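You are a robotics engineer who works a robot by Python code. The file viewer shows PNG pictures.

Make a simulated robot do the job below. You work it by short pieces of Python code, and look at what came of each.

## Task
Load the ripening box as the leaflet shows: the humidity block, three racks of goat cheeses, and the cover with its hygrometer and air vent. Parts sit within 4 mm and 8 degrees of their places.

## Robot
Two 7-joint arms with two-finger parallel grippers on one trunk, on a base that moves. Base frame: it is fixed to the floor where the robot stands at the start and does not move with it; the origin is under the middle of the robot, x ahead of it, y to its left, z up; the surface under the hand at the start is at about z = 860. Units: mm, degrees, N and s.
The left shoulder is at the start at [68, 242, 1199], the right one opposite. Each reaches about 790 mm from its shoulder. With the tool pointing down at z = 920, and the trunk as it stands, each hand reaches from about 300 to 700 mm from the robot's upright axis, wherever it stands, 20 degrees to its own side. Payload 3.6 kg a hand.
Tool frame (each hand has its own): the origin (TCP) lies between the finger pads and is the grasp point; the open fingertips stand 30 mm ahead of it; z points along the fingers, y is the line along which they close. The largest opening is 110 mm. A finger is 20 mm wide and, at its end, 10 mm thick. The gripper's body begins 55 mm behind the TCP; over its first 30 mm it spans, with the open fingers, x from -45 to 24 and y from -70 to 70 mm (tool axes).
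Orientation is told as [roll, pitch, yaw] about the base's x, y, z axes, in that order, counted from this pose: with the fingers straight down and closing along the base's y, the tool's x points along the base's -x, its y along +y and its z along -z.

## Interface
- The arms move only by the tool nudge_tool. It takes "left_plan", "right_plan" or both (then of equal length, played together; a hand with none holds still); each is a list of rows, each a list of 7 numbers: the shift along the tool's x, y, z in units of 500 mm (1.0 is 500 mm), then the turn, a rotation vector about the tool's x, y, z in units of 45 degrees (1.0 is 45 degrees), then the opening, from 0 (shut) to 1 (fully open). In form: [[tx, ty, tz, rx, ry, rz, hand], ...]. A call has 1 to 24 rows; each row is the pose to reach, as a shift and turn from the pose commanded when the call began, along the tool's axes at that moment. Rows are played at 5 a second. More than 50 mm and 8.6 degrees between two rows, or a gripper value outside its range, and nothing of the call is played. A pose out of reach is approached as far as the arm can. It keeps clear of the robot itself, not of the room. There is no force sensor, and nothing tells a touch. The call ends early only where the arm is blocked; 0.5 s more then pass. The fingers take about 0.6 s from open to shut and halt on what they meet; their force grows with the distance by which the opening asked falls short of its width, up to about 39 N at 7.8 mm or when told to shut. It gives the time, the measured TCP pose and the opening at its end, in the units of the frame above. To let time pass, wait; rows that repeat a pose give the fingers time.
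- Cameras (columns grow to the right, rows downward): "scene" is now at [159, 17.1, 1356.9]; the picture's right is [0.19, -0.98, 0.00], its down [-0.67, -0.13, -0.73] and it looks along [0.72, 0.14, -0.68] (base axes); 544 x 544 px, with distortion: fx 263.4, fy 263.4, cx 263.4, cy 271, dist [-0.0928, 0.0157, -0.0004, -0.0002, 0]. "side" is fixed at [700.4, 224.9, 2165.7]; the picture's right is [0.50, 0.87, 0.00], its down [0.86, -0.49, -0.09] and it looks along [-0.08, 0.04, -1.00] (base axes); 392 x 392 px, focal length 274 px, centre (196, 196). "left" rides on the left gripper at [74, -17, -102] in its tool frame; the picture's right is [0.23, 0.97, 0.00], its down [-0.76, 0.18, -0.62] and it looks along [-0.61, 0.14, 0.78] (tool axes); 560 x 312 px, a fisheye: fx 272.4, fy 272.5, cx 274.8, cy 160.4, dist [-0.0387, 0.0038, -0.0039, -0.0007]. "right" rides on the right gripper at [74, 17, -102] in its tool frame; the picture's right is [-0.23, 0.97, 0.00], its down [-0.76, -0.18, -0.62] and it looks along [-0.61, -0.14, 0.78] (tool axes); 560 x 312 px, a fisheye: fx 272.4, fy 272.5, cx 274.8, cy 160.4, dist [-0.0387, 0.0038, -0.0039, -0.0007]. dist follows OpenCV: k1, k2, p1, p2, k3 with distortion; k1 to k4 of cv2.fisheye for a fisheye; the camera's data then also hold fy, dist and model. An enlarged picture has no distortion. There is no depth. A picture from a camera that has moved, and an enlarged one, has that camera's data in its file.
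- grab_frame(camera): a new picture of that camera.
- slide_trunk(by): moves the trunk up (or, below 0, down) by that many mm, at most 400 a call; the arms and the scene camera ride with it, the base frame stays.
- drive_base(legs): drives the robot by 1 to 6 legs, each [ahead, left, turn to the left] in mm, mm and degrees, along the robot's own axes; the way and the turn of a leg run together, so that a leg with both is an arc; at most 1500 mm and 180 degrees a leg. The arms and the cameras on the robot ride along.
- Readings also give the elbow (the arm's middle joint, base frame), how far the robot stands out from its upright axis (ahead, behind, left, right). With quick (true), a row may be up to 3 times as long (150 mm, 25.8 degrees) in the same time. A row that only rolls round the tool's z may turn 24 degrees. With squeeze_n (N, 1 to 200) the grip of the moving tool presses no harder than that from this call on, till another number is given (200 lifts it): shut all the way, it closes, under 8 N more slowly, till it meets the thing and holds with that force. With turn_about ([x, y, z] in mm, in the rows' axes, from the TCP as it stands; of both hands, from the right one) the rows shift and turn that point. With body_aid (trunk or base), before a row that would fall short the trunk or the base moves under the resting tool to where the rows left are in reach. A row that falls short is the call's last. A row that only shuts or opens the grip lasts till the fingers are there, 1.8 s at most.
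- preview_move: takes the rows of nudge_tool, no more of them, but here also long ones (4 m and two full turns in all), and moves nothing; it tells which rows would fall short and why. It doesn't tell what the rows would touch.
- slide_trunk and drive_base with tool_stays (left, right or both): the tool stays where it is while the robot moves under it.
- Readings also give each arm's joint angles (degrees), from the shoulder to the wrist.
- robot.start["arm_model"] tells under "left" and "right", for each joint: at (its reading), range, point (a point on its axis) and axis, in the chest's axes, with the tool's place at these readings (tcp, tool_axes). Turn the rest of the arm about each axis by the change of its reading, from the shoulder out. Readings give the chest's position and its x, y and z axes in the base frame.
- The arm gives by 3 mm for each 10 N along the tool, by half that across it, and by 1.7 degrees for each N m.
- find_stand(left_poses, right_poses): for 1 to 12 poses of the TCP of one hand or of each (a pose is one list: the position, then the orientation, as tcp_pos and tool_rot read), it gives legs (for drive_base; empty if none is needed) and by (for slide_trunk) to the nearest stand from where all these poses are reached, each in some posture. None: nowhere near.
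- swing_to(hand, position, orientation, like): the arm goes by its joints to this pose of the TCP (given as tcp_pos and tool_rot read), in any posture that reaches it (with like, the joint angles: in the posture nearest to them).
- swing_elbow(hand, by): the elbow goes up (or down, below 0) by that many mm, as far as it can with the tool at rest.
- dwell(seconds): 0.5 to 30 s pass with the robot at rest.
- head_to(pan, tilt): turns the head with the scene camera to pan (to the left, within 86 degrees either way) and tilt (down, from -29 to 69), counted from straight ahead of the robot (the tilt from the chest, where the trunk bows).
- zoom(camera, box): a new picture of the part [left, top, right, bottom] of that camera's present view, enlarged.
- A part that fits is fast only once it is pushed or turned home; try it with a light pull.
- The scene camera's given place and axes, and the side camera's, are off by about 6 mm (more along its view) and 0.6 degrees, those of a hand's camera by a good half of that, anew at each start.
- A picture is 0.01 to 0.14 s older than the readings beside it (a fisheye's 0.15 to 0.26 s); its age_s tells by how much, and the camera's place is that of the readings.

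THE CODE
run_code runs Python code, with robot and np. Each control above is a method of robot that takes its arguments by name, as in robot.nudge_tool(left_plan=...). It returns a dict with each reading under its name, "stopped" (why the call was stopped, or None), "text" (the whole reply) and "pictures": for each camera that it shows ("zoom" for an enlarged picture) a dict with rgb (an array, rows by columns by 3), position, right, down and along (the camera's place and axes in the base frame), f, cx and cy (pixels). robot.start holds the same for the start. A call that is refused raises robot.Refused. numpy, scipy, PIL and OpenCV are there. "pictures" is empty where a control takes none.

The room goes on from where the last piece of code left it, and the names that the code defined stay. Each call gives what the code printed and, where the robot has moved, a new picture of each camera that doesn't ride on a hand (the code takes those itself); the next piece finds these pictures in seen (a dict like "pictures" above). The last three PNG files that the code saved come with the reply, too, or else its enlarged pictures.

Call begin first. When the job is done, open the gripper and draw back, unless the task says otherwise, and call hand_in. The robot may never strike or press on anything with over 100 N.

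Request:
begin()

```text
The code runs in /workdir/runs/start0.
time_s: 0.0
left_tcp_pos: [372.2, 420.6, 1135.8]
left_tool_rot: [-0.1, -0.1, 0.1]
left_width: 110.3
left_joint angles: [87.0, 81.0, -53.0, 114.5, 163.8, -152.5, 99.0]
left_elbow: [144.0, 544.1, 1203.3]
right_tcp_pos: [284.0, 32.3, 1116.1]
right_tool_rot: [0.0, -0.1, 0.1]
right_width: 110.1
right_joint angles: [118.6, 6.2, -85.4, 116.9, -101.4, 104.8, -102.1]
right_elbow: [360.0, -247.6, 1312.3]
trunk travel left (down, up): [-314.0, 449.0]
robot x, y, heading: [-4.2, -0.3, 0.1]
stands out: [434.0, 270.0, 615.0, 310.0]
chest position: [49.2, -0.4, 1200.7]
chest axes: [[0.9908, 0.0, -0.1353], [0.0, 1.0, -0.0002], [0.1353, 0.0002, 0.9908]]
head pan, tilt: [11.0, 42.8]
at 0 s; pictures: scene, side
```

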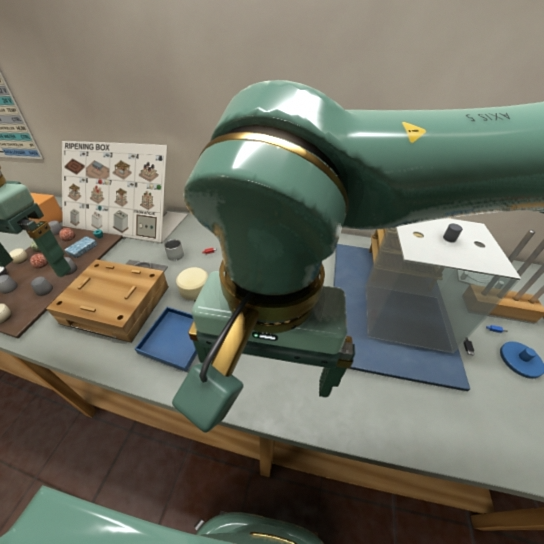

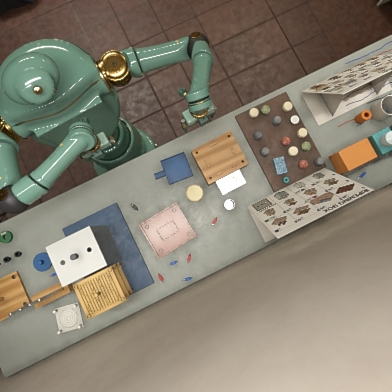

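```python
from PIL import Image
def sv(p,name):
    Image.fromarray(p['rgb'] if isinstance(p,dict) else p).save(name)
print(robot.start.keys())
r=robot.zoom(camera='scene',box=[55,135,175,255])
print(r['text'])
print(r['pictures']['zoom']['rgb'].shape)
sv(r['pictures']['zoom'],'a.png')
r=robot.zoom(camera='side',box=[190,80,340,230])
sv(r['pictures']['zoom'],'b.png')
r=robot.zoom(camera='side',box=[10,190,160,340])
sv(r['pictures']['zoom'],'c.png')
print(robot.start['arm_model'])
```

```text
dict_keys(['stopped', 'text', 'time_s', 'left_tcp_pos', 'left_tool_rot', 'left_width', 'left_joint angles', 'left_elbow', 'right_tcp_pos', 'right_tool_rot', 'right_width', 'right_joint angles', 'right_elbow', 'trunk travel left (down, up)', 'robot x, y, heading', 'stands out', 'chest position', 'chest axes', 'head pan, tilt', 'pictures', 'arm_model'])
3.97 times; it has an f, cx and cy of its own
(544, 544, 3)
{'left': {'at': [87.01, 81.02, -53.04, 114.49, 163.79, -152.49, 99.04], 'range': [[-66.0, 170.0], [-23.0, 147.0], [-147.0, 147.0], [2.0, 144.0], [-164.0, 164.0], [-164.0, 164.0], [-172.0, 172.0]], 'point': [[19.4, 173.4, 0.2], [19.4, 241.4, 0.3], [34.0, 333.9, -0.5], [91.9, 546.0, 14.1], [168.7, 522.5, 67.9], [302.1, 420.0, 168.3], [309.6, 420.1, 113.8]], 'axis': [[0.0, -1.0, -0.0002], [0.0517, -0.0002, 0.9987], [-0.1559, -0.9877, 0.0079], [0.5518, -0.0937, -0.8287], [-0.6809, 0.5231, -0.5125], [-0.9158, 0.1348, 0.3784], [-0.1371, -0.001, 0.9906]], 'slides': [False, False, False, False, False, False, False], 'tcp': [328.1, 420.2, -19.9], 'tool_axes': [[-0.9906, -0.001, -0.137], [-0.0011, 1.0, 0.0008], [0.1371, 0.001, -0.9906]]}, 'right': {'at': [118.61, 6.19, -85.39, 116.88, -101.42, 104.77, -102.08], 'range': [[-66.0, 170.0], [-23.0, 147.0], [-147.0, 147.0], [2.0, 144.0], [-164.0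, 164.0], [-164.0, 164.0], [-172.0, 172.0]], 'point': [[19.4, -173.9, 0.2], [19.4, -242.0, 0.2], [101.1, -252.1, 44.7], [293.3, -246.7, 152.4], [285.0, -150.5, 156.6], [217.4, 32.1, 135.7], [224.9, 32.1, 81.2]], 'axis': [[0.0, -1.0, -0.0002], [0.4792, 0.0002, -0.8777], [0.8726, -0.1079, 0.4764], [-0.4853, -0.0801, 0.8707], [-0.3448, 0.9326, -0.1064], [-0.7712, 0.1816, -0.6101], [0.1353, 0.0003, -0.9908]], 'slides': [False, False, False, False, False, False, False], 'tcp': [243.1, 32.2, -52.5], 'tool_axes': [[-0.9908, 0.0003, -0.1353], [0.0003, 1.0, 0.0003], [0.1353, 0.0003, -0.9908]]}}
at 0 s; pictures: a.png, b.png, c.png
```

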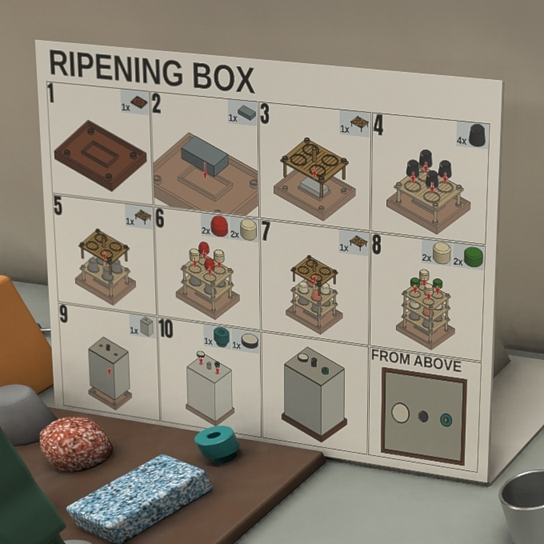

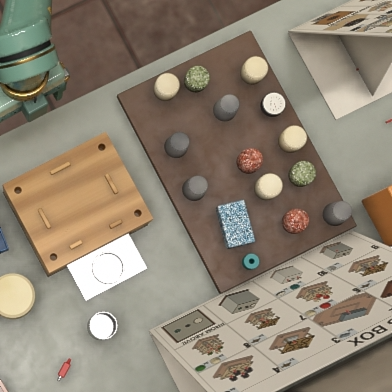

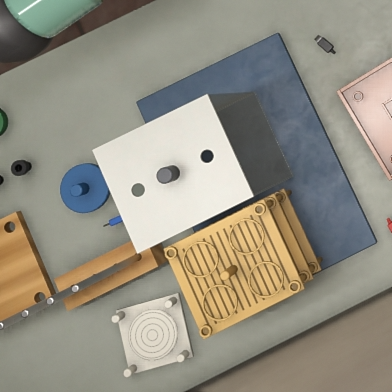

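```python
for n,b in zip('abc',[[60,145,118,203],[112,148,170,206],[60,185,118,243]]):
    r=robot.zoom(camera='scene',box=b)
    im=Image.fromarray(r['pictures']['zoom']['rgb']).resize((1000,1000),Image.LANCZOS); im.save(n+'.png')
```

```text
at 0 s; pictures: a.png, b.png, c.png
```

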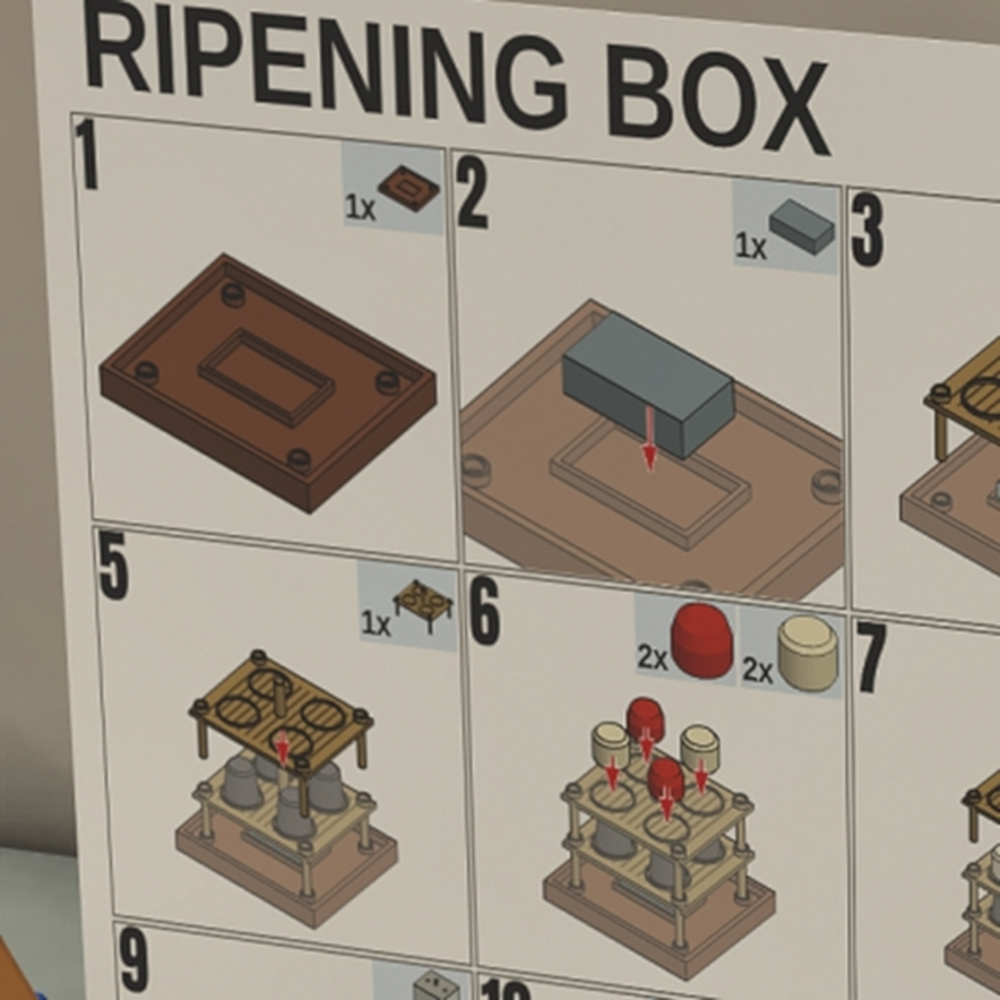

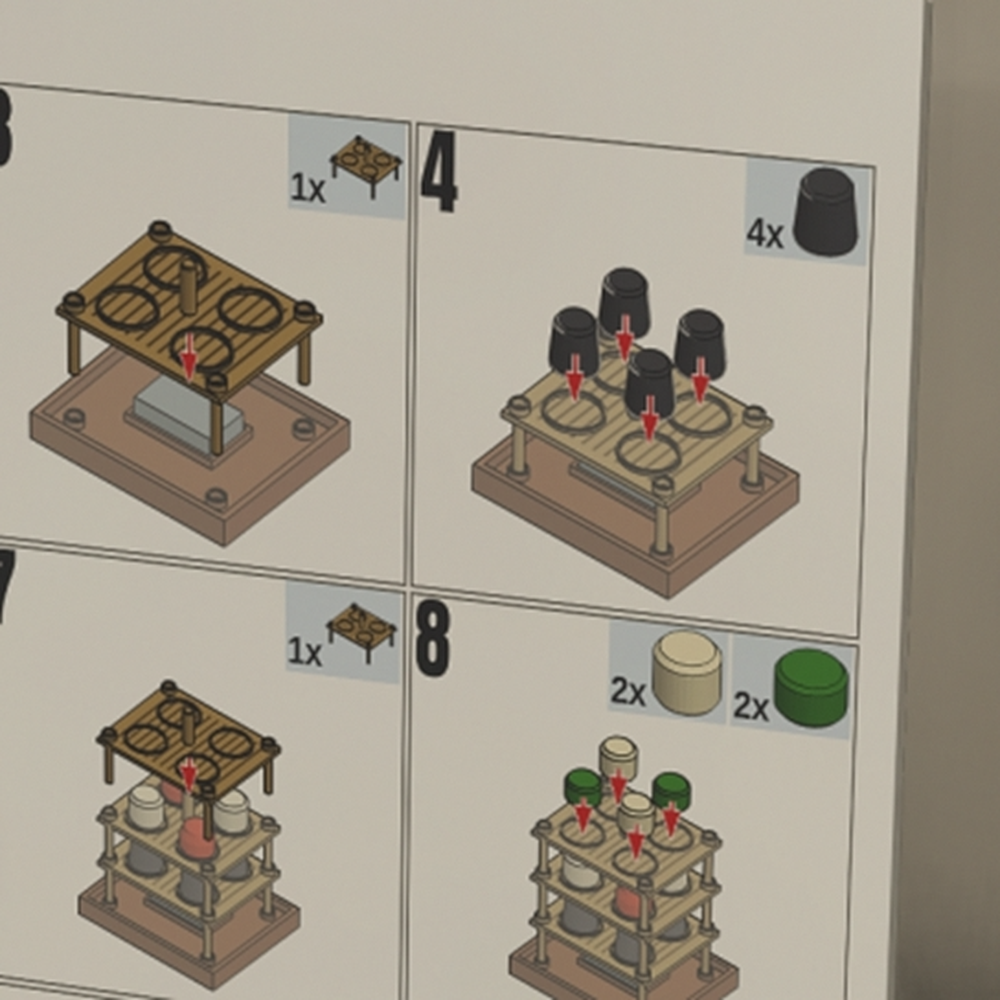

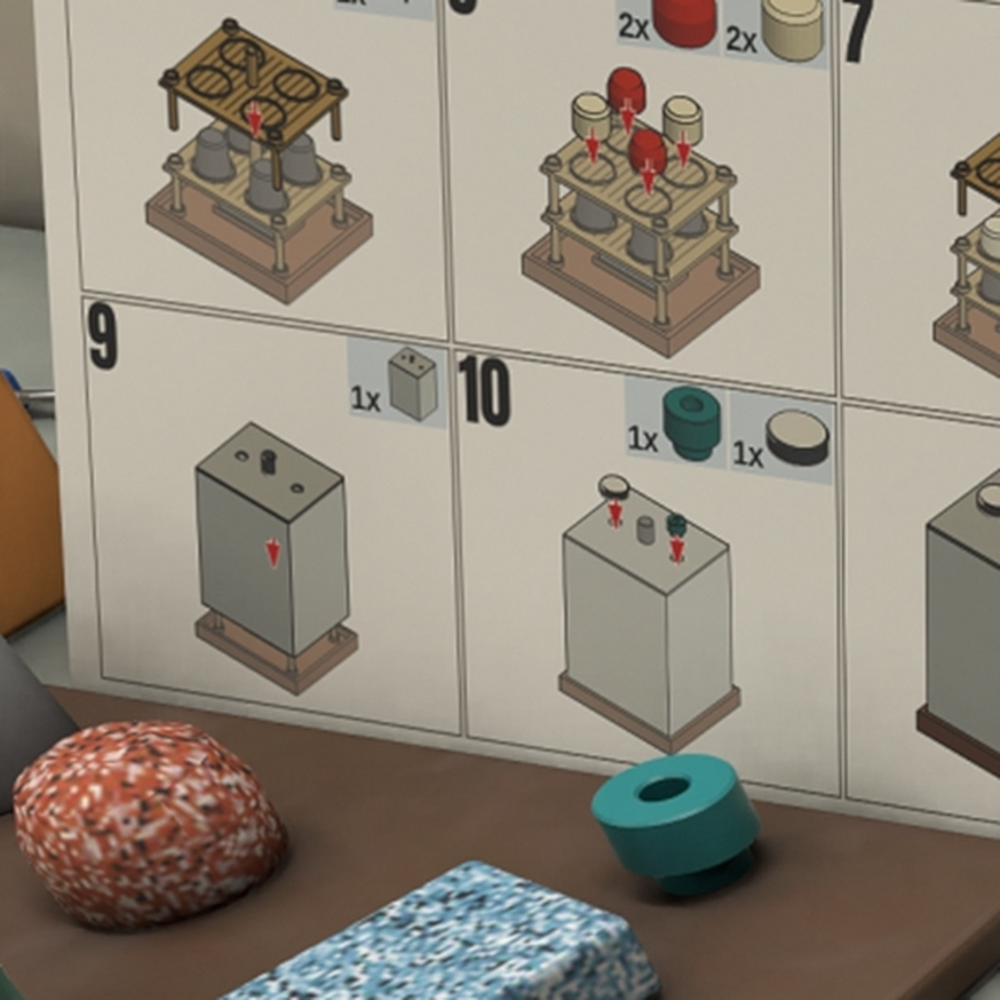

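```python
r=robot.zoom(camera='side',box=[120,160,230,270]); Image.fromarray(r['pictures']['zoom']['rgb']).resize((800,800),Image.LANCZOS).save('a.png')
r=robot.grab_frame(camera='left'); sv(r['pictures']['left'],'b.png'); print({k:v for k,v in r['pictures']['left'].items() if k!='rgb'})
r=robot.grab_frame(camera='right'); sv(r['pictures']['right'],'c.png')
print({k:v for k,v in robot.start['pictures']['scene'].items() if k!='rgb'})
print({k:v for k,v in robot.start['pictures']['side'].items() if k!='rgb'})
```

```text
{'position': array([ 299.2,  402.3, 1237.4]), 'right': array([-0.227 ,  0.9739,  0.0013]), 'down': array([0.7605, 0.1765, 0.6249]), 'along': array([ 0.6084,  0.1428, -0.7807]), 'f': 272.4, 'cx': 274.8, 'cy': 160.4, 'fy': 272.5, 'dist': array([-0.0387,  0.0038, -0.0039, -0.0007]), 'model': 'fisheye', 'age_s': 0.238}
{'position': array([ 159. ,   17.1, 1356.9]), 'right': array([ 1.916e-01, -9.815e-01,  1.000e-04]), 'down': array([-0.6667, -0.1303, -0.7339]), 'along': array([ 0.7203,  0.1406, -0.6793]), 'f': 263.4, 'cx': 263.4, 'cy': 271.0, 'fy': 263.4, 'dist': array([-0.0928,  0.0157, -0.0004, -0.0002,  0.    ]), 'model': 'radial', 'age_s': 0.042}
{'position': array([ 700.4,  224.9, 2165.7]), 'right': array([0.4965, 0.868 , 0.    ]), 'down': array([ 0.8647, -0.4946, -0.0875]), 'along': array([-0.076 ,  0.0435, -0.9962]), 'f': 274.3, 'cx': 196.0, 'cy': 196.0, 'age_s': 0.018}
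at 0 s; pictures: a.png, b.png, c.png
```

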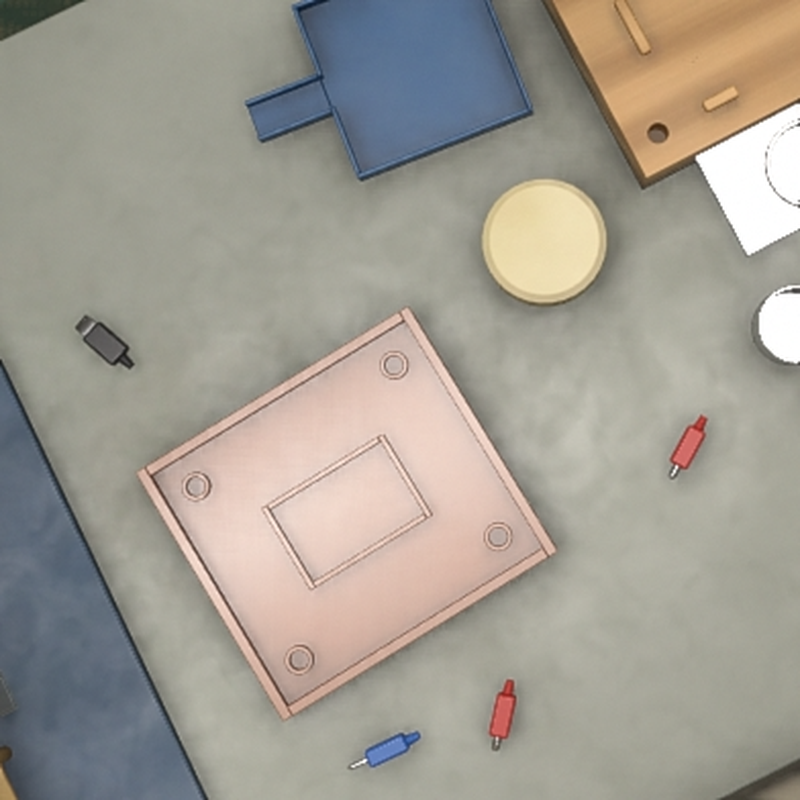

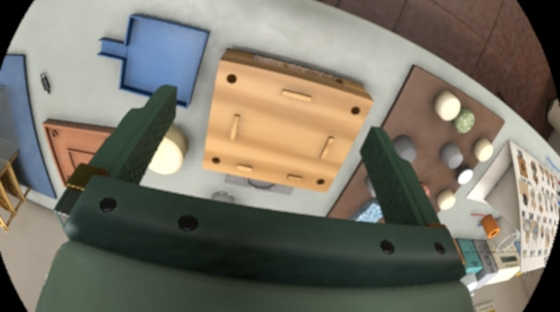

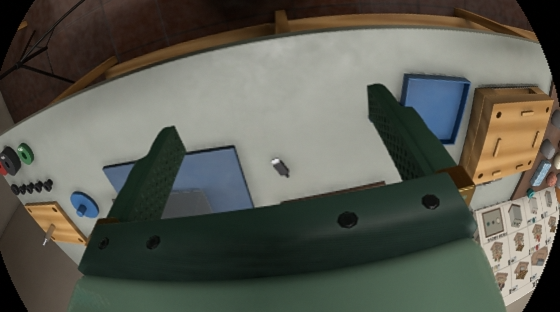

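```python
import cv2, time
from scipy.spatial.transform import Rotation as Rot
def camR(p): 
    M=np.stack([p['right'],p['down'],p['along']],1).astype(float)
    U,S,Vt=np.linalg.svd(M); return U@Vt
def K(p): return np.array([[p['f'],0,p['cx']],[0,p.get('fy',p['f']),p['cy']],[0,0,1.]])
def ray(p,u,v):
    pt=np.array([[[u,v]]],float)
    if p.get('model')=='fisheye': n=cv2.fisheye.undistortPoints(pt,K(p),np.array(p['dist'],float))[0,0]
    elif 'dist' in p and p['dist'] is not None: n=cv2.undistortPointsIter(pt,K(p),np.array(p['dist'],float),None,None,(3,100,1e-9))[0,0]
    else: n=np.array([(u-p['cx'])/p['f'],(v-p['cy'])/p.get('fy',p['f'])])
    d=camR(p)@np.array([n[0],n[1],1.]); return d/np.linalg.norm(d)
def onz(p,u,v,z):
    d=ray(p,u,v); o=np.array(p['position'],float); return o+d*(z-o[2])/d[2]
def proj(p,P):
    P=np.atleast_2d(np.array(P,float)); Q=(P-p['position'])@camR(p)
    if p.get('model')=='fisheye': uv=cv2.fisheye.projectPoints(Q.reshape(-1,1,3),np.zeros(3),np.zeros(3),K(p),np.array(p['dist'],float))[0]
    else: uv=cv2.projectPoints(Q.reshape(-1,1,3),np.zeros(3),np.zeros(3),K(p),np.array(p.get('dist',np.zeros(5)),float))[0]
    return uv.reshape(-1,2)
def tri(obs):
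    A=np.zeros((3,3));b=np.zeros(3);L=[]
    for p,u,v in obs:
        d=ray(p,u,v);o=np.array(p['position'],float);M=np.eye(3)-np.outer(d,d);A+=M;b+=M@o;L.append((M,o))
    X=np.linalg.solve(A,b); return X,[round(float(np.linalg.norm(M@(X-o))),1) for M,o in L]
def Z(cam,box): return robot.zoom(camera=cam,box=[int(b) for b in box])['pictures']['zoom']
def G(cam): return robot.grab_frame(camera=cam)['pictures'][cam]
np.set_printoptions(precision=1,suppress=True,linewidth=160)
zb=Z('side',[190,80,340,230]); zc=Z('side',[10,190,160,340]); zt=Z('side',[120,160,230,270])
print({k:v for k,v in zb.items() if k!='rgb'})
for n,u,v in [('cream1',166,85),('green1',197,77),('cream2',254,69),('ash1',227,107),('hygro',273,103),('cream3',293,138),('ash2',176,145),('red1',250,160),('green2',302,173),('cream4',269,186),('ash3',195,187),('red2',296,220),('ash4',338,212),('block',237,223),('vent',251,261)]:
    print(n,onz(zb,u,v,890))
for n,u,v in [('c',406,309),('c',555,551),('c',286,718),('c',139,473),('s',394,365),('s',498,536),('s',299,659),('s',196,486)]:
    print(n,onz(zt,u*392/800,v*392/800,875))
for n,u,v,z in [('knob',168,173,1130),('c',93,150,1100),('c',208,95,1100),('c',254,197,1100),('c',137,253,1100),('rack',229,272,1050)]:
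    print(n,onz(zc,u,v,z))
```

```text
{'position': array([ 700.4,  224.9, 2165.7]), 'right': array([0.5, 0.9, 0. ]), 'down': array([ 0.9, -0.5, -0.1]), 'along': array([-0.1,  0. , -1. ]), 'f': 717.0, 'cx': 15.7, 'cy': 303.1, 'age_s': 0.018}
cream1 [391.3 719.5 890. ]
green1 [406.5 776.7 890. ]
cream2 [445.6 875.5 890. ]
ash1 [482.4 795.1 890. ]
hygro [517.8 872.1 890. ]
cream3 [591.8 869.4 890. ]
ash2 [497.1 677.5 890. ]
red1 [587.9 780.  890. ]
green2 [655.4 849.3 890. ]
cream4 [646.1 784.8 890. ]
ash3 [581.1 667.4 890. ]
red2 [723.6 794.4 890. ]
ash4 [748.8 867.9 890. ]
block [675.4 699.1 890. ]
vent [747.  684.9 890. ]
c [581.4 183.5 875. ]
c [764.3 190.1 875. ]
c [770.7 -10.9 875. ]
c [588.2 -17.5 875. ]
s [609.2 159.  875. ]
s [737.8 163.1 875. ]
s [742.5  14.4 875. ]
s [613.7  10.3 875. ]
knob [ 591.7 -234.3 1130. ]
c [ 504.4 -327.7 1100. ]
c [ 517.2 -143.7 1100. ]
c [ 681.5 -154.6 1100. ]
c [ 667.6 -339.4 1100. ]
rack [ 760.2 -257.9 1050. ]
at 0 s; pictures: 011_zoom.png, 012_zoom.png, 013_zoom.png
```

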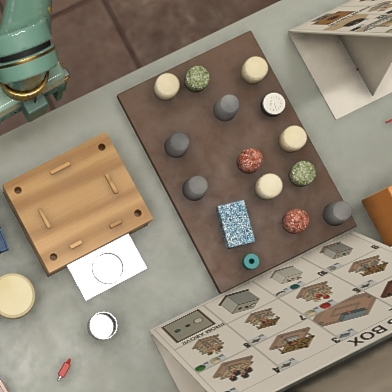

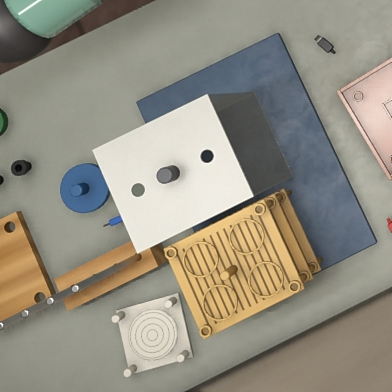

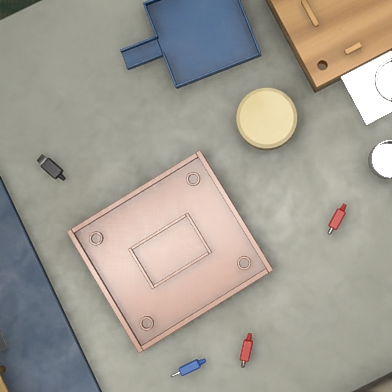

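```python
R0=np.diag([-1.,1,-1])
def RM(rot): return Rot.from_euler('xyz',rot,degrees=True).as_matrix()@R0
def RPY(R): return Rot.from_matrix(R@R0).as_euler('xyz',degrees=True)
S={'r':robot.start,'open':{'left':1.0,'right':1.0}}
def upd(r):
    if 'left_tcp_pos' in r: S['r']=r
    return r
def pose(h): return np.array(S['r'][h+'_tcp_pos'],float),RM(S['r'][h+'_tool_rot'])
def st(h=None):
    r=S['r']
    for k in ([h] if h else ['left','right']): print(k,r[k+'_tcp_pos'],r[k+'_tool_rot'],'w',r[k+'_width'],'j',r[k+'_joint angles'],'el',r[k+'_elbow'])
    print(' base',r['robot x, y, heading'],'chest',r['chest position'],'trunk',r['trunk travel left (down, up)'],'t',r['time_s'],'stopped',r['stopped'])
def mkrows(h,wps,step=40,astep=7,op=None):
    p0,Ra=pose(h); op=S['open'][h] if op is None else op
    rows=[];pp,Rp=p0,Ra
    for (p,R) in wps:
        p=pp if p is None else np.array(p,float)
        R=Rp if R is None else (RM(R) if np.shape(R)==(3,) else R)
        rv=Rot.from_matrix(Rp.T@R).as_rotvec()
        n=max(1,int(np.ceil(np.linalg.norm(p-pp)/step)),int(np.ceil(np.degrees(np.linalg.norm(rv))/astep)))
        for i in range(1,n+1):
            rows.append((pp+(p-pp)*i/n,Rp@Rot.from_rotvec(rv*i/n).as_matrix()))
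        pp,Rp=p,R
    return rows
def rel(h,rows,op):
    p0,Ra=pose(h)
    return [[float(x) for x in list(Ra.T@(p-p0)/500)+list(np.degrees(Rot.from_matrix(Ra.T@R).as_rotvec())/45)+[op]] for p,R in rows]
def path(h,wps,step=40,astep=7,op=None,**kw):
    if op is not None: S['open'][h]=op
    rows=mkrows(h,wps,step,astep)
    while rows:
        ch,rows=rows[:24],rows[24:]
        r=upd(robot.nudge_tool(**{h+'_plan':rel(h,ch,S['open'][h])},**kw))
        if r['stopped']: print('STOPPED',r['stopped']); return r
    return r
def mv(h,p=None,R=None,**kw): return path(h,[(p,R)],**kw)
def prev(h,wps):
    rows=mkrows(h,wps,60,20)
    if len(rows)>24: rows=[rows[i] for i in np.linspace(0,len(rows)-1,24).astype(int)]
    return robot.preview_move(**{h+'_plan':rel(h,rows,S['open'][h])})['text']
def grip(h,op,n=1,**kw):
    S['open'][h]=op
    return upd(robot.nudge_tool(**{h+'_plan':[[0,0,0,0,0,0,op]]*n},**kw))
side=robot.start['pictures']['side']
for u,v in [(0,222),(100,172),(200,126),(330,67)]: print(onz(side,u,v,860))
print(prev('right',[([300,-330,1200],[0,0,0])]))
print(robot.find_stand(left_poses=[[676,87,900,0,0,0]])['text'])
print(robot.find_stand(left_poses=[[676,87,900,0,0,0],[750,868,890,0,0,0]])['text'])
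print(robot.find_stand(right_poses=[[676,87,950,0,0,0],[760,-258,1100,0,0,0]])['text'])
print(robot.find_stand(right_poses=[[676,87,1400,0,0,0],[592,-234,1130,0,0,0]])['text'])
```

```text
[ 247.  -585.8  860. ]
[270.6 -61.8 860. ]
[312.4 469.4 860. ]
[ 372.2 1182.1  860. ]
right hand would fall short: row 7 (row 7: joint 1, 7 at its end (1 is at the shoulder); short by 9.0 mm and 0.0 degrees; another posture of the arm reaches the last pose; with body_aid the robot looks for a place from which the rows are in reach)
legs: [[75.0, 0.0, 0.0], [0.0, 0.0, -15.0]]
by: -100.0
legs: [[150.0, 600.0, 0.0], [0.0, 0.0, -90.0]]
by: -100.0
legs: [[75.0, -75.0, 0.0], [0.0, 0.0, 60.0]]
by: 0.0
legs: [[75.0, 150.0, 0.0], [0.0, 0.0, 30.0]]
by: 300.0
at 0 s; pictures: scene, side
```

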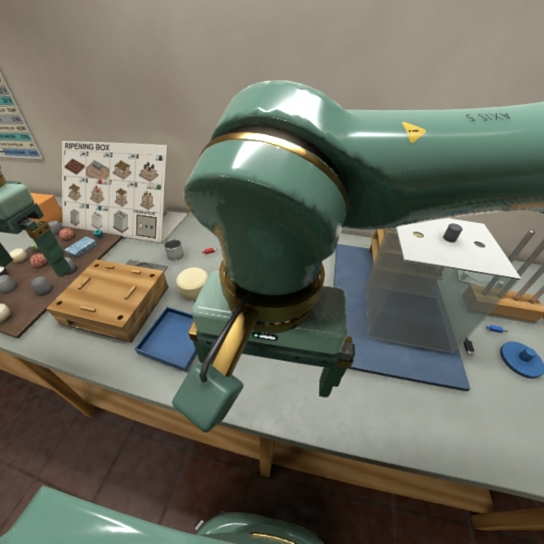

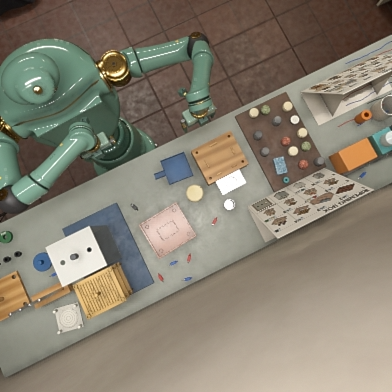

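```python
from scipy.optimize import least_squares
AM=robot.start['arm_model']
def fk(h,q,full=False):
    m=AM[h];R=np.eye(3);t=np.zeros(3);pts=[]
    for i in range(7):
        a=np.array(m['axis'][i]);a=a/np.linalg.norm(a);c=np.array(m['point'][i])
        pts.append(R@c+t)
        Ri=Rot.from_rotvec(a*np.radians(q[i]-m['at'][i])).as_matrix()
        t=t+R@(c-Ri@c);R=R@Ri
    p=R@np.array(m['tcp'])+t;Rt=R@np.array(m['tool_axes']).T
    return (p,Rt,np.array(pts)) if full else (p,Rt)
def chest(): return np.array(S['r']['chest position'],float),np.array(S['r']['chest axes'],float).T
def ik(h,p,R,q0,ch=None,w=0.02):
    cp,cR=ch or chest(); pc=cR.T@(np.array(p,float)-cp);Rc=cR.T@(RM(R) if np.shape(R)==(3,) else R)
    rg=np.array(AM[h]['range']);mid=rg.mean(1);half=(rg[:,1]-rg[:,0])/2
    def f(q):
        a,B=fk(h,q);return np.r_[a-pc,200*Rot.from_matrix(Rc.T@B).as_rotvec(),w*100*((q-mid)/half)**3]
    s=least_squares(f,np.clip(q0,rg[:,0]+1,rg[:,1]-1),bounds=(rg[:,0],rg[:,1]),max_nfev=60)
    return s.x,np.linalg.norm(s.fun[:6])
def iks(h,p,R,n=14,ch=None):
    rg=np.array(AM[h]['range']);rs=np.random.RandomState(0);out=[]
    cp,cR=ch or chest()
    for i in range(n):
        q,e=ik(h,p,R,rs.uniform(rg[:,0],rg[:,1]),ch)
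        if e<2 and not any(np.abs(q-o[0]).max()<12 for o in out): out.append((q,np.minimum(q-rg[:,0],rg[:,1]-q).min(),cR@fk(h,q,True)[2][3]+cp))
    return out
cp,cR=chest()
for h in ['left','right']: print(cR@fk(h,S['r'][h+'_joint angles'])[0]+cp)
for h,p in [('right',[300,-400,1200]),('right',[550,-150,950]),('right',[550,-150,1200]),('left',[550,200,950]),('left',[372,420,1135])]:
    print(h,p)
    for o in iks(h,p,[0,0,0]): print('  ',o[0],round(o[1]),o[2])
z=Z('side',[0,0,392,392]); Image.fromarray(z['rgb']).resize((1176,1176),Image.LANCZOS).save('a.png')
```

```text
[ 371.6  419.7 1136.6]
[ 282.8   31.6 1115.7]
right [300, -400, 1200]
   [108.6 -23.   59.7 122.7   2.  146.7  12.7] 0 [ 357.5 -143.8 1268.6]
   [ 30.1 117.6   1.2 122.7 -94.5 118.1 169.5] 3 [  40.1 -518.5 1343.7]
   [  30.   123.1   -2.2  122.7  164.  -111.2   62. ] 0 [  31.2 -504.4 1366.1]
   [ 108.6  -23.    59.7  122.7  -59.8 -146.7  -49.1] 0 [ 357.5 -143.8 1268.6]
   [ 166.1  -23.   120.2  122.7 -124.1  -82.   -46.8] 0 [ 191.7 -143.7 1469. ]
right [550, -150, 950]
   [ 103.3   26.1 -109.8   81.2 -107.8   87.7 -152.5] 19 [ 360.4 -354.7 1216.8]
   [  87.5   27.9  -84.7   81.2  115.6 -108.1   87.6] 48 [ 353.7 -362.5 1149.4]
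right [550, -150, 1200]
   [ 112.7   22.5  -77.9   69.4 -140.5  145.1  172. ] 0 [ 355.9 -335.3 1281.7]
left [550, 200, 950]
   [ 103.8   33.1 -110.5   83.5 -108.4   87.6 -157.2] 15 [ 344.3  388.5 1217.5]
   [  86.8   34.9  -83.8   83.5  115.7 -108.    82.8] 48 [ 336.8  395.6 1149.8]
left [372, 420, 1135]
   [  -0.5  106.4   21.5  114.4 -108.6  116.2  170.8] 1 [ 109.4  537.3 1291.8]
   [103.4 -23.   71.5 114.4  25.6 135.4  35.1] 0 [ 364.2  144.5 1236.6]
   [ 103.4  -23.    71.5  114.4  -53.1 -135.4  -43.6] 0 [ 364.1  144.5 1236.7]
   [   5.6  113.8   10.2  114.4  148.1 -105.3   59.6] 16 [ 102.   524.4 1327.8]
   [139.  -22.5 110.3 114.4 -98.7 -88.2 -54.2] 1 [ 299.6  146.9 1387.8]
at 0 s; pictures: a.png
```

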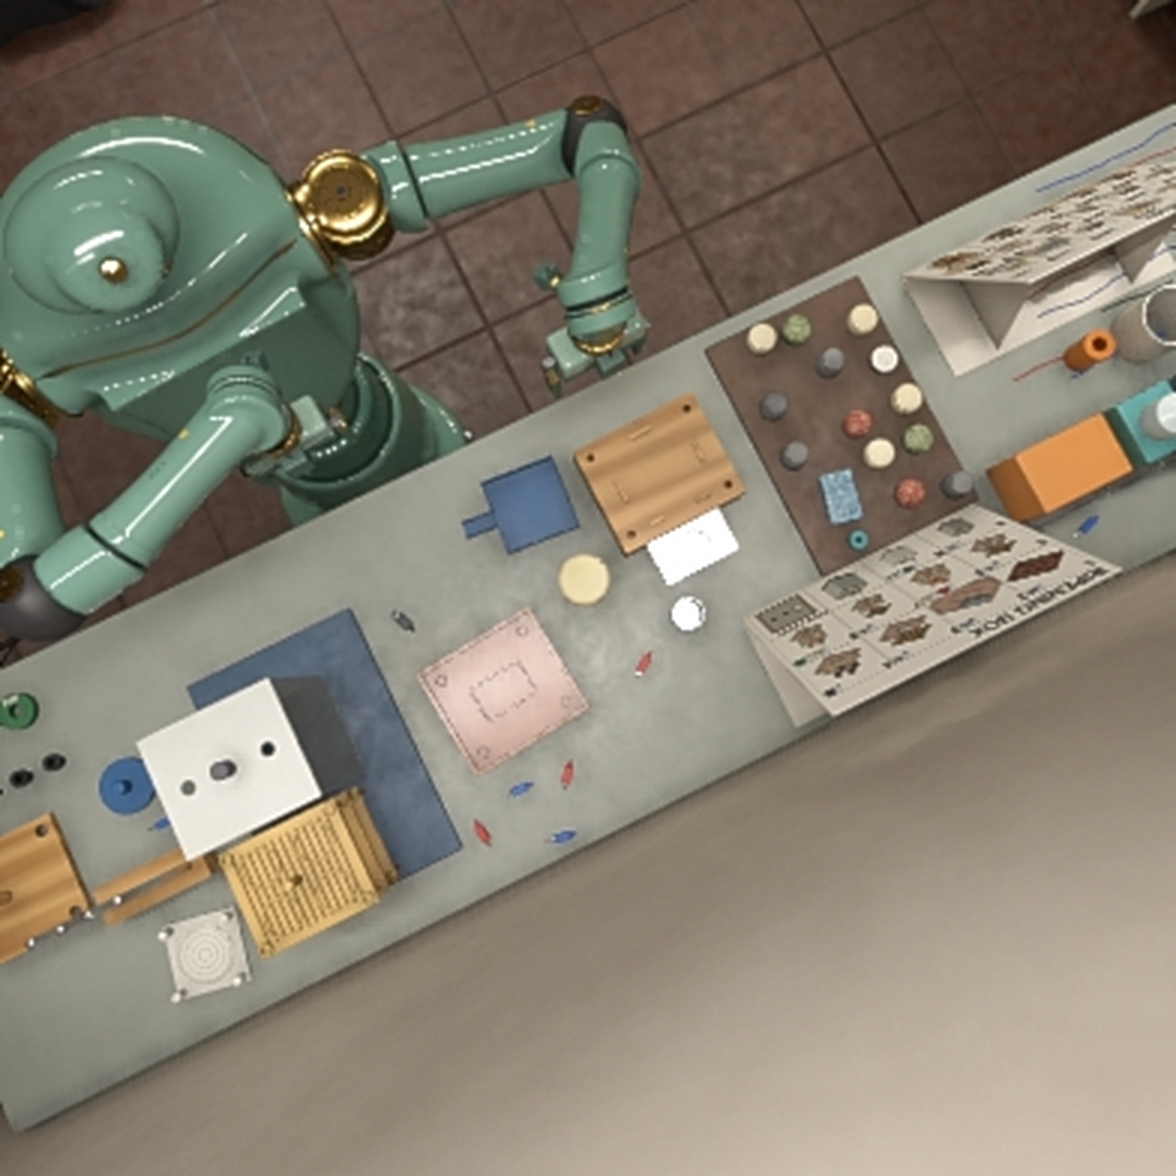

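```python
for u,v in [(0,665),(300,530),(706,328),(1176,108),(22,1130),(1176,540)]: print(onz(side,u/3,v/3,860))
r=mv('right',[290,-250,1170],[0,0,0]); st()
r=upd(robot.head_to(pan=0,tilt=35)); sc0=G('scene')
z=Z('scene',[230,170,430,370]); Image.fromarray(z['rgb']).resize((1000,1000),Image.LANCZOS).save('a.png')
```

```text
[ 245.6 -585.1  860. ]
[290.6 -72.5 860. ]
[325.6 662.  860. ]
[ 388.8 1540.4  860. ]
[ 888.8 -864.6  860. ]
[1001.3 1137.4  860. ]
left [372.0, 420.5, 1135.9] [-0.1, 0.0, 0.1] w 110.3 j [87.0, 81.1, -53.0, 114.5, 163.8, -152.5, 99.0] el [144.0, 544.1, 1203.3]
right [288.5, -249.7, 1167.8] [0.0, 0.0, 0.1] w 110.1 j [131.9, 65.7, -87.9, 137.6, -100.1, 126.3, -149.0] el [195.8, -513.4, 1284.7]
 base [-4.2, -0.3, 0.1] chest [49.1, -0.8, 1200.7] trunk [-314.0, 449.0] t 2.4 stopped None
at 3 s; pictures: scene, side, a.png
```

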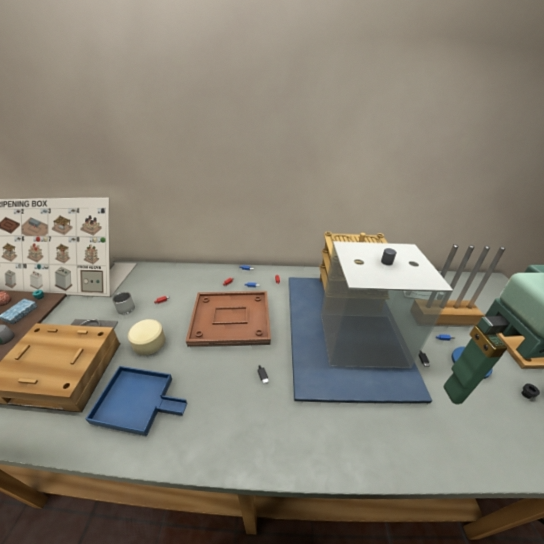

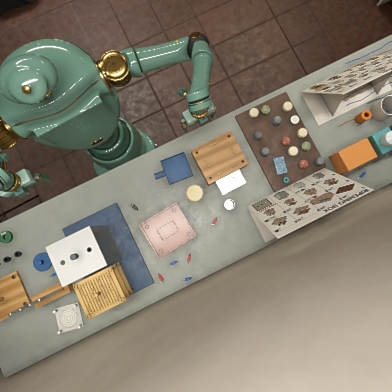

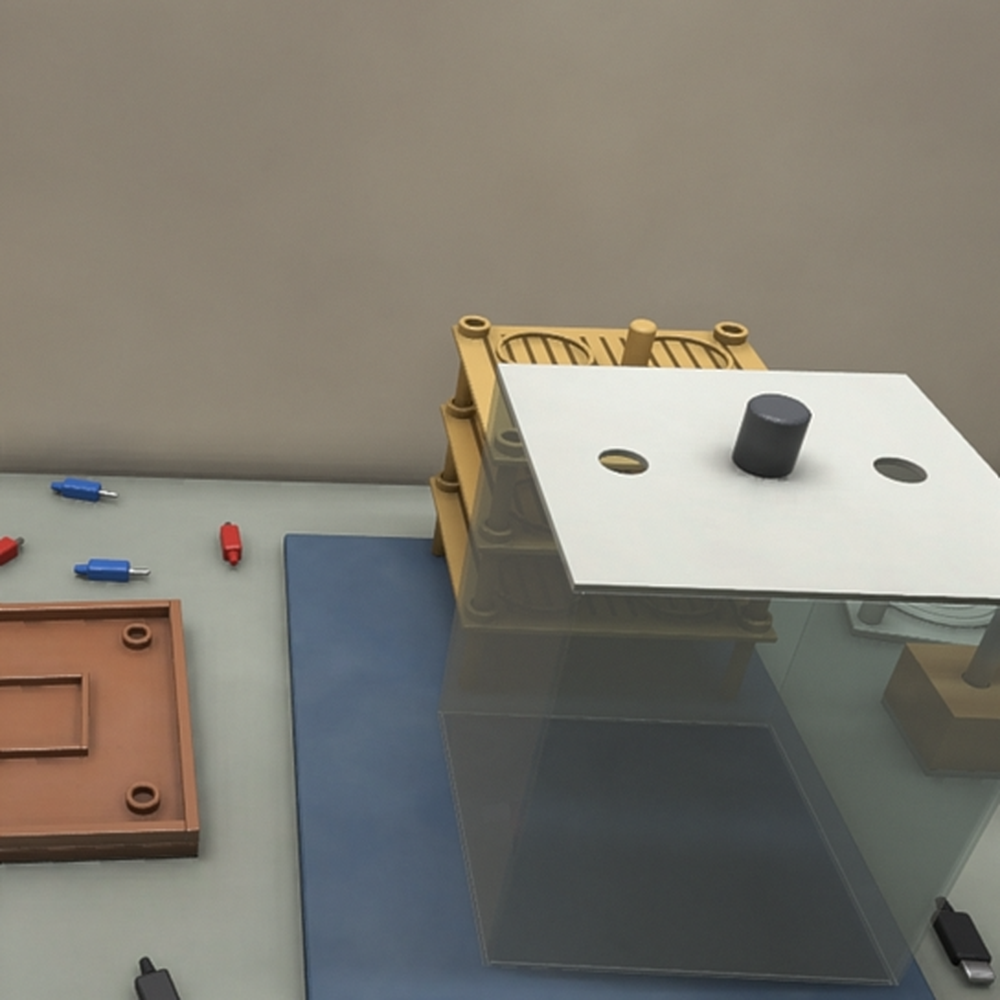

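```python
def up(p,name,s=2,marks=None,crop=None):
    im=p['rgb'] if isinstance(p,dict) else p
    im=cv2.resize(im,None,fx=s,fy=s,interpolation=cv2.INTER_CUBIC)
    if marks is not None:
        for u,v in np.atleast_2d(marks):
            cv2.drawMarker(im,(int(round((u+.5)*s-.5)),int(round((v+.5)*s-.5))),(0,255,0),cv2.MARKER_CROSS,9,1)
    Image.fromarray(im).save(name)
def dn(u,v,s=2): return (u+.5)/s-.5,(v+.5)/s-.5
t1=Z('scene',[182,272,276,366]); up(t1,'a.png')
t2=Z('side',[135,197,201,263]); up(t2,'b.png',3)
r2=Z('side',[68,257,136,325]); up(r2,'c.png',3)
```

```text
at 3 s; pictures: a.png, b.png, c.png
```

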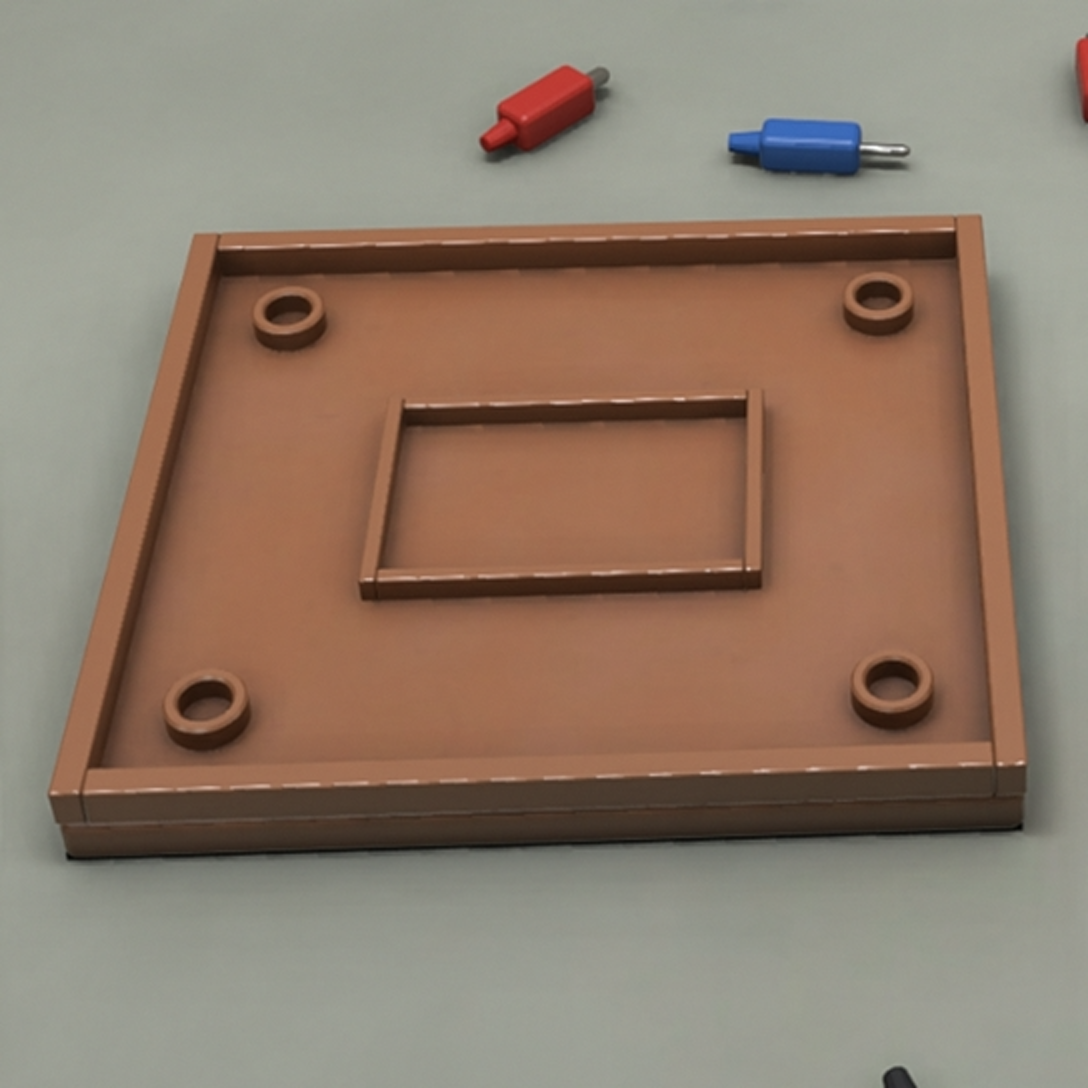

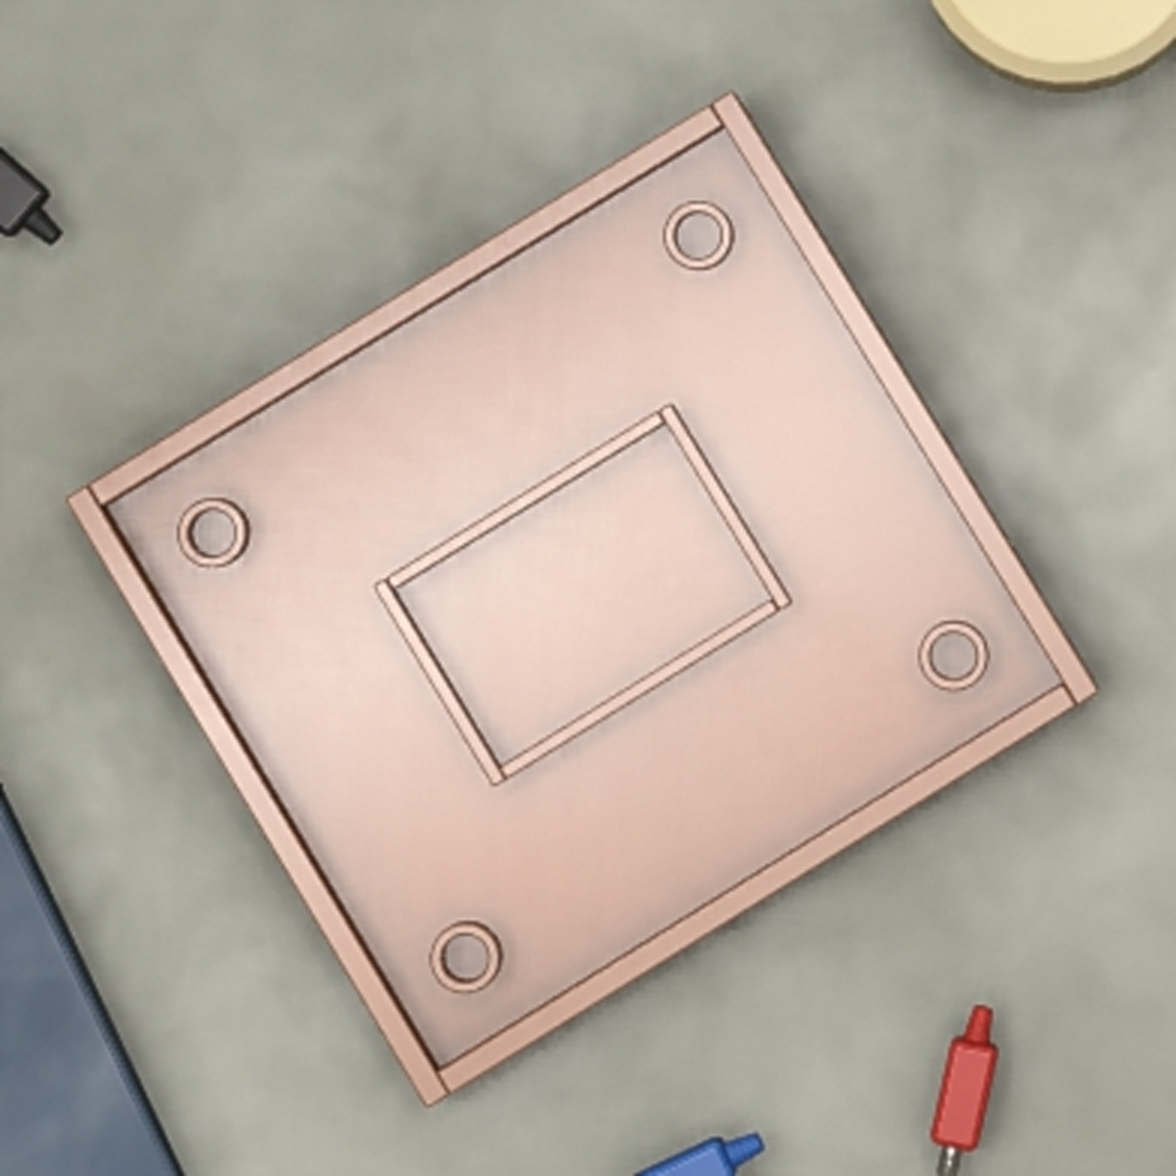

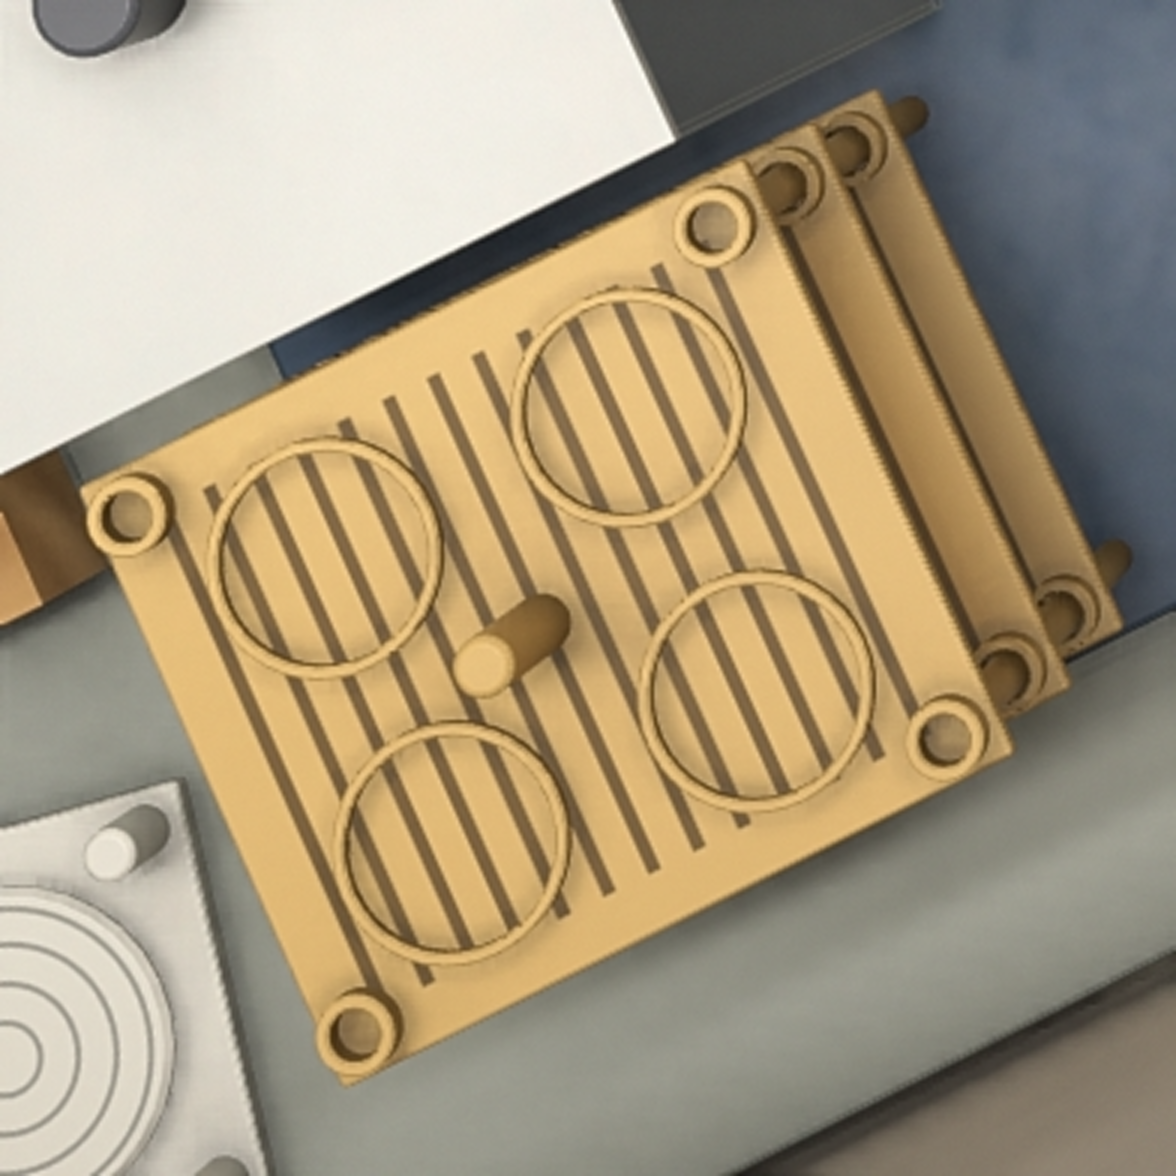

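```python
trayS={'FL':(207,700),'FR':(892,681),'BL':(290,310),'BR':(878,295),'cFL':(49,795),'cFR':(1026,764),'cBL':(194,234),'cBR':(981,215),'fFL':(359,583),'fFR':(762,570),'fBL':(389,398),'fBR':(763,389)}
trayT={'FL':(698,235),'FR':(212,532),'BL':(953,654),'BR':(465,957),'cFL':(734,92),'cFR':(66,500),'cBL':(1098,691),'cBR':(428,1107),'fFL':(673,404),'fFR':(375,587),'fBL':(792,601),'fBR':(495,786)}
for k in trayS: print(k,*tri([(t1,*dn(*trayS[k])),(t2,*dn(*trayT[k],3))]))
upd(robot.head_to(pan=0,tilt=69)); d0=G('scene'); up(d0,'a.png')
upd(robot.head_to(pan=55,tilt=55)); d1=G('scene'); up(d1,'b.png')
upd(robot.head_to(pan=-55,tilt=55)); d2=G('scene'); up(d2,'c.png')
```

```text
FL [608.3 158.9 870.5] [0.3, 0.3]
FR [613.    9.8 871.2] [0.5, 0.5]
BL [737.4 163.4 869.7] [0.7, 0.7]
BR [742.4  14.3 870.3] [1.2, 1.2]
cFL [580.2 185.9 873.1] [0.3, 0.3]
cFR [586.8 -18.8 874.7] [0.6, 0.6]
cBL [764.4 192.3 872.4] [1.3, 1.3]
cBR [771.2 -12.2 872.9] [1.2, 1.2]
fFL [643.8 131.4 869.5] [0.5, 0.5]
fFR [646.8  39.9 870.4] [0.5, 0.5]
fBL [704.4 133.5 870.2] [0.7, 0.7]
fBR [707.7  42.3 870. ] [0.8, 0.8]
at 9 s; pictures: scene, side, a.png, b.png, c.png
```

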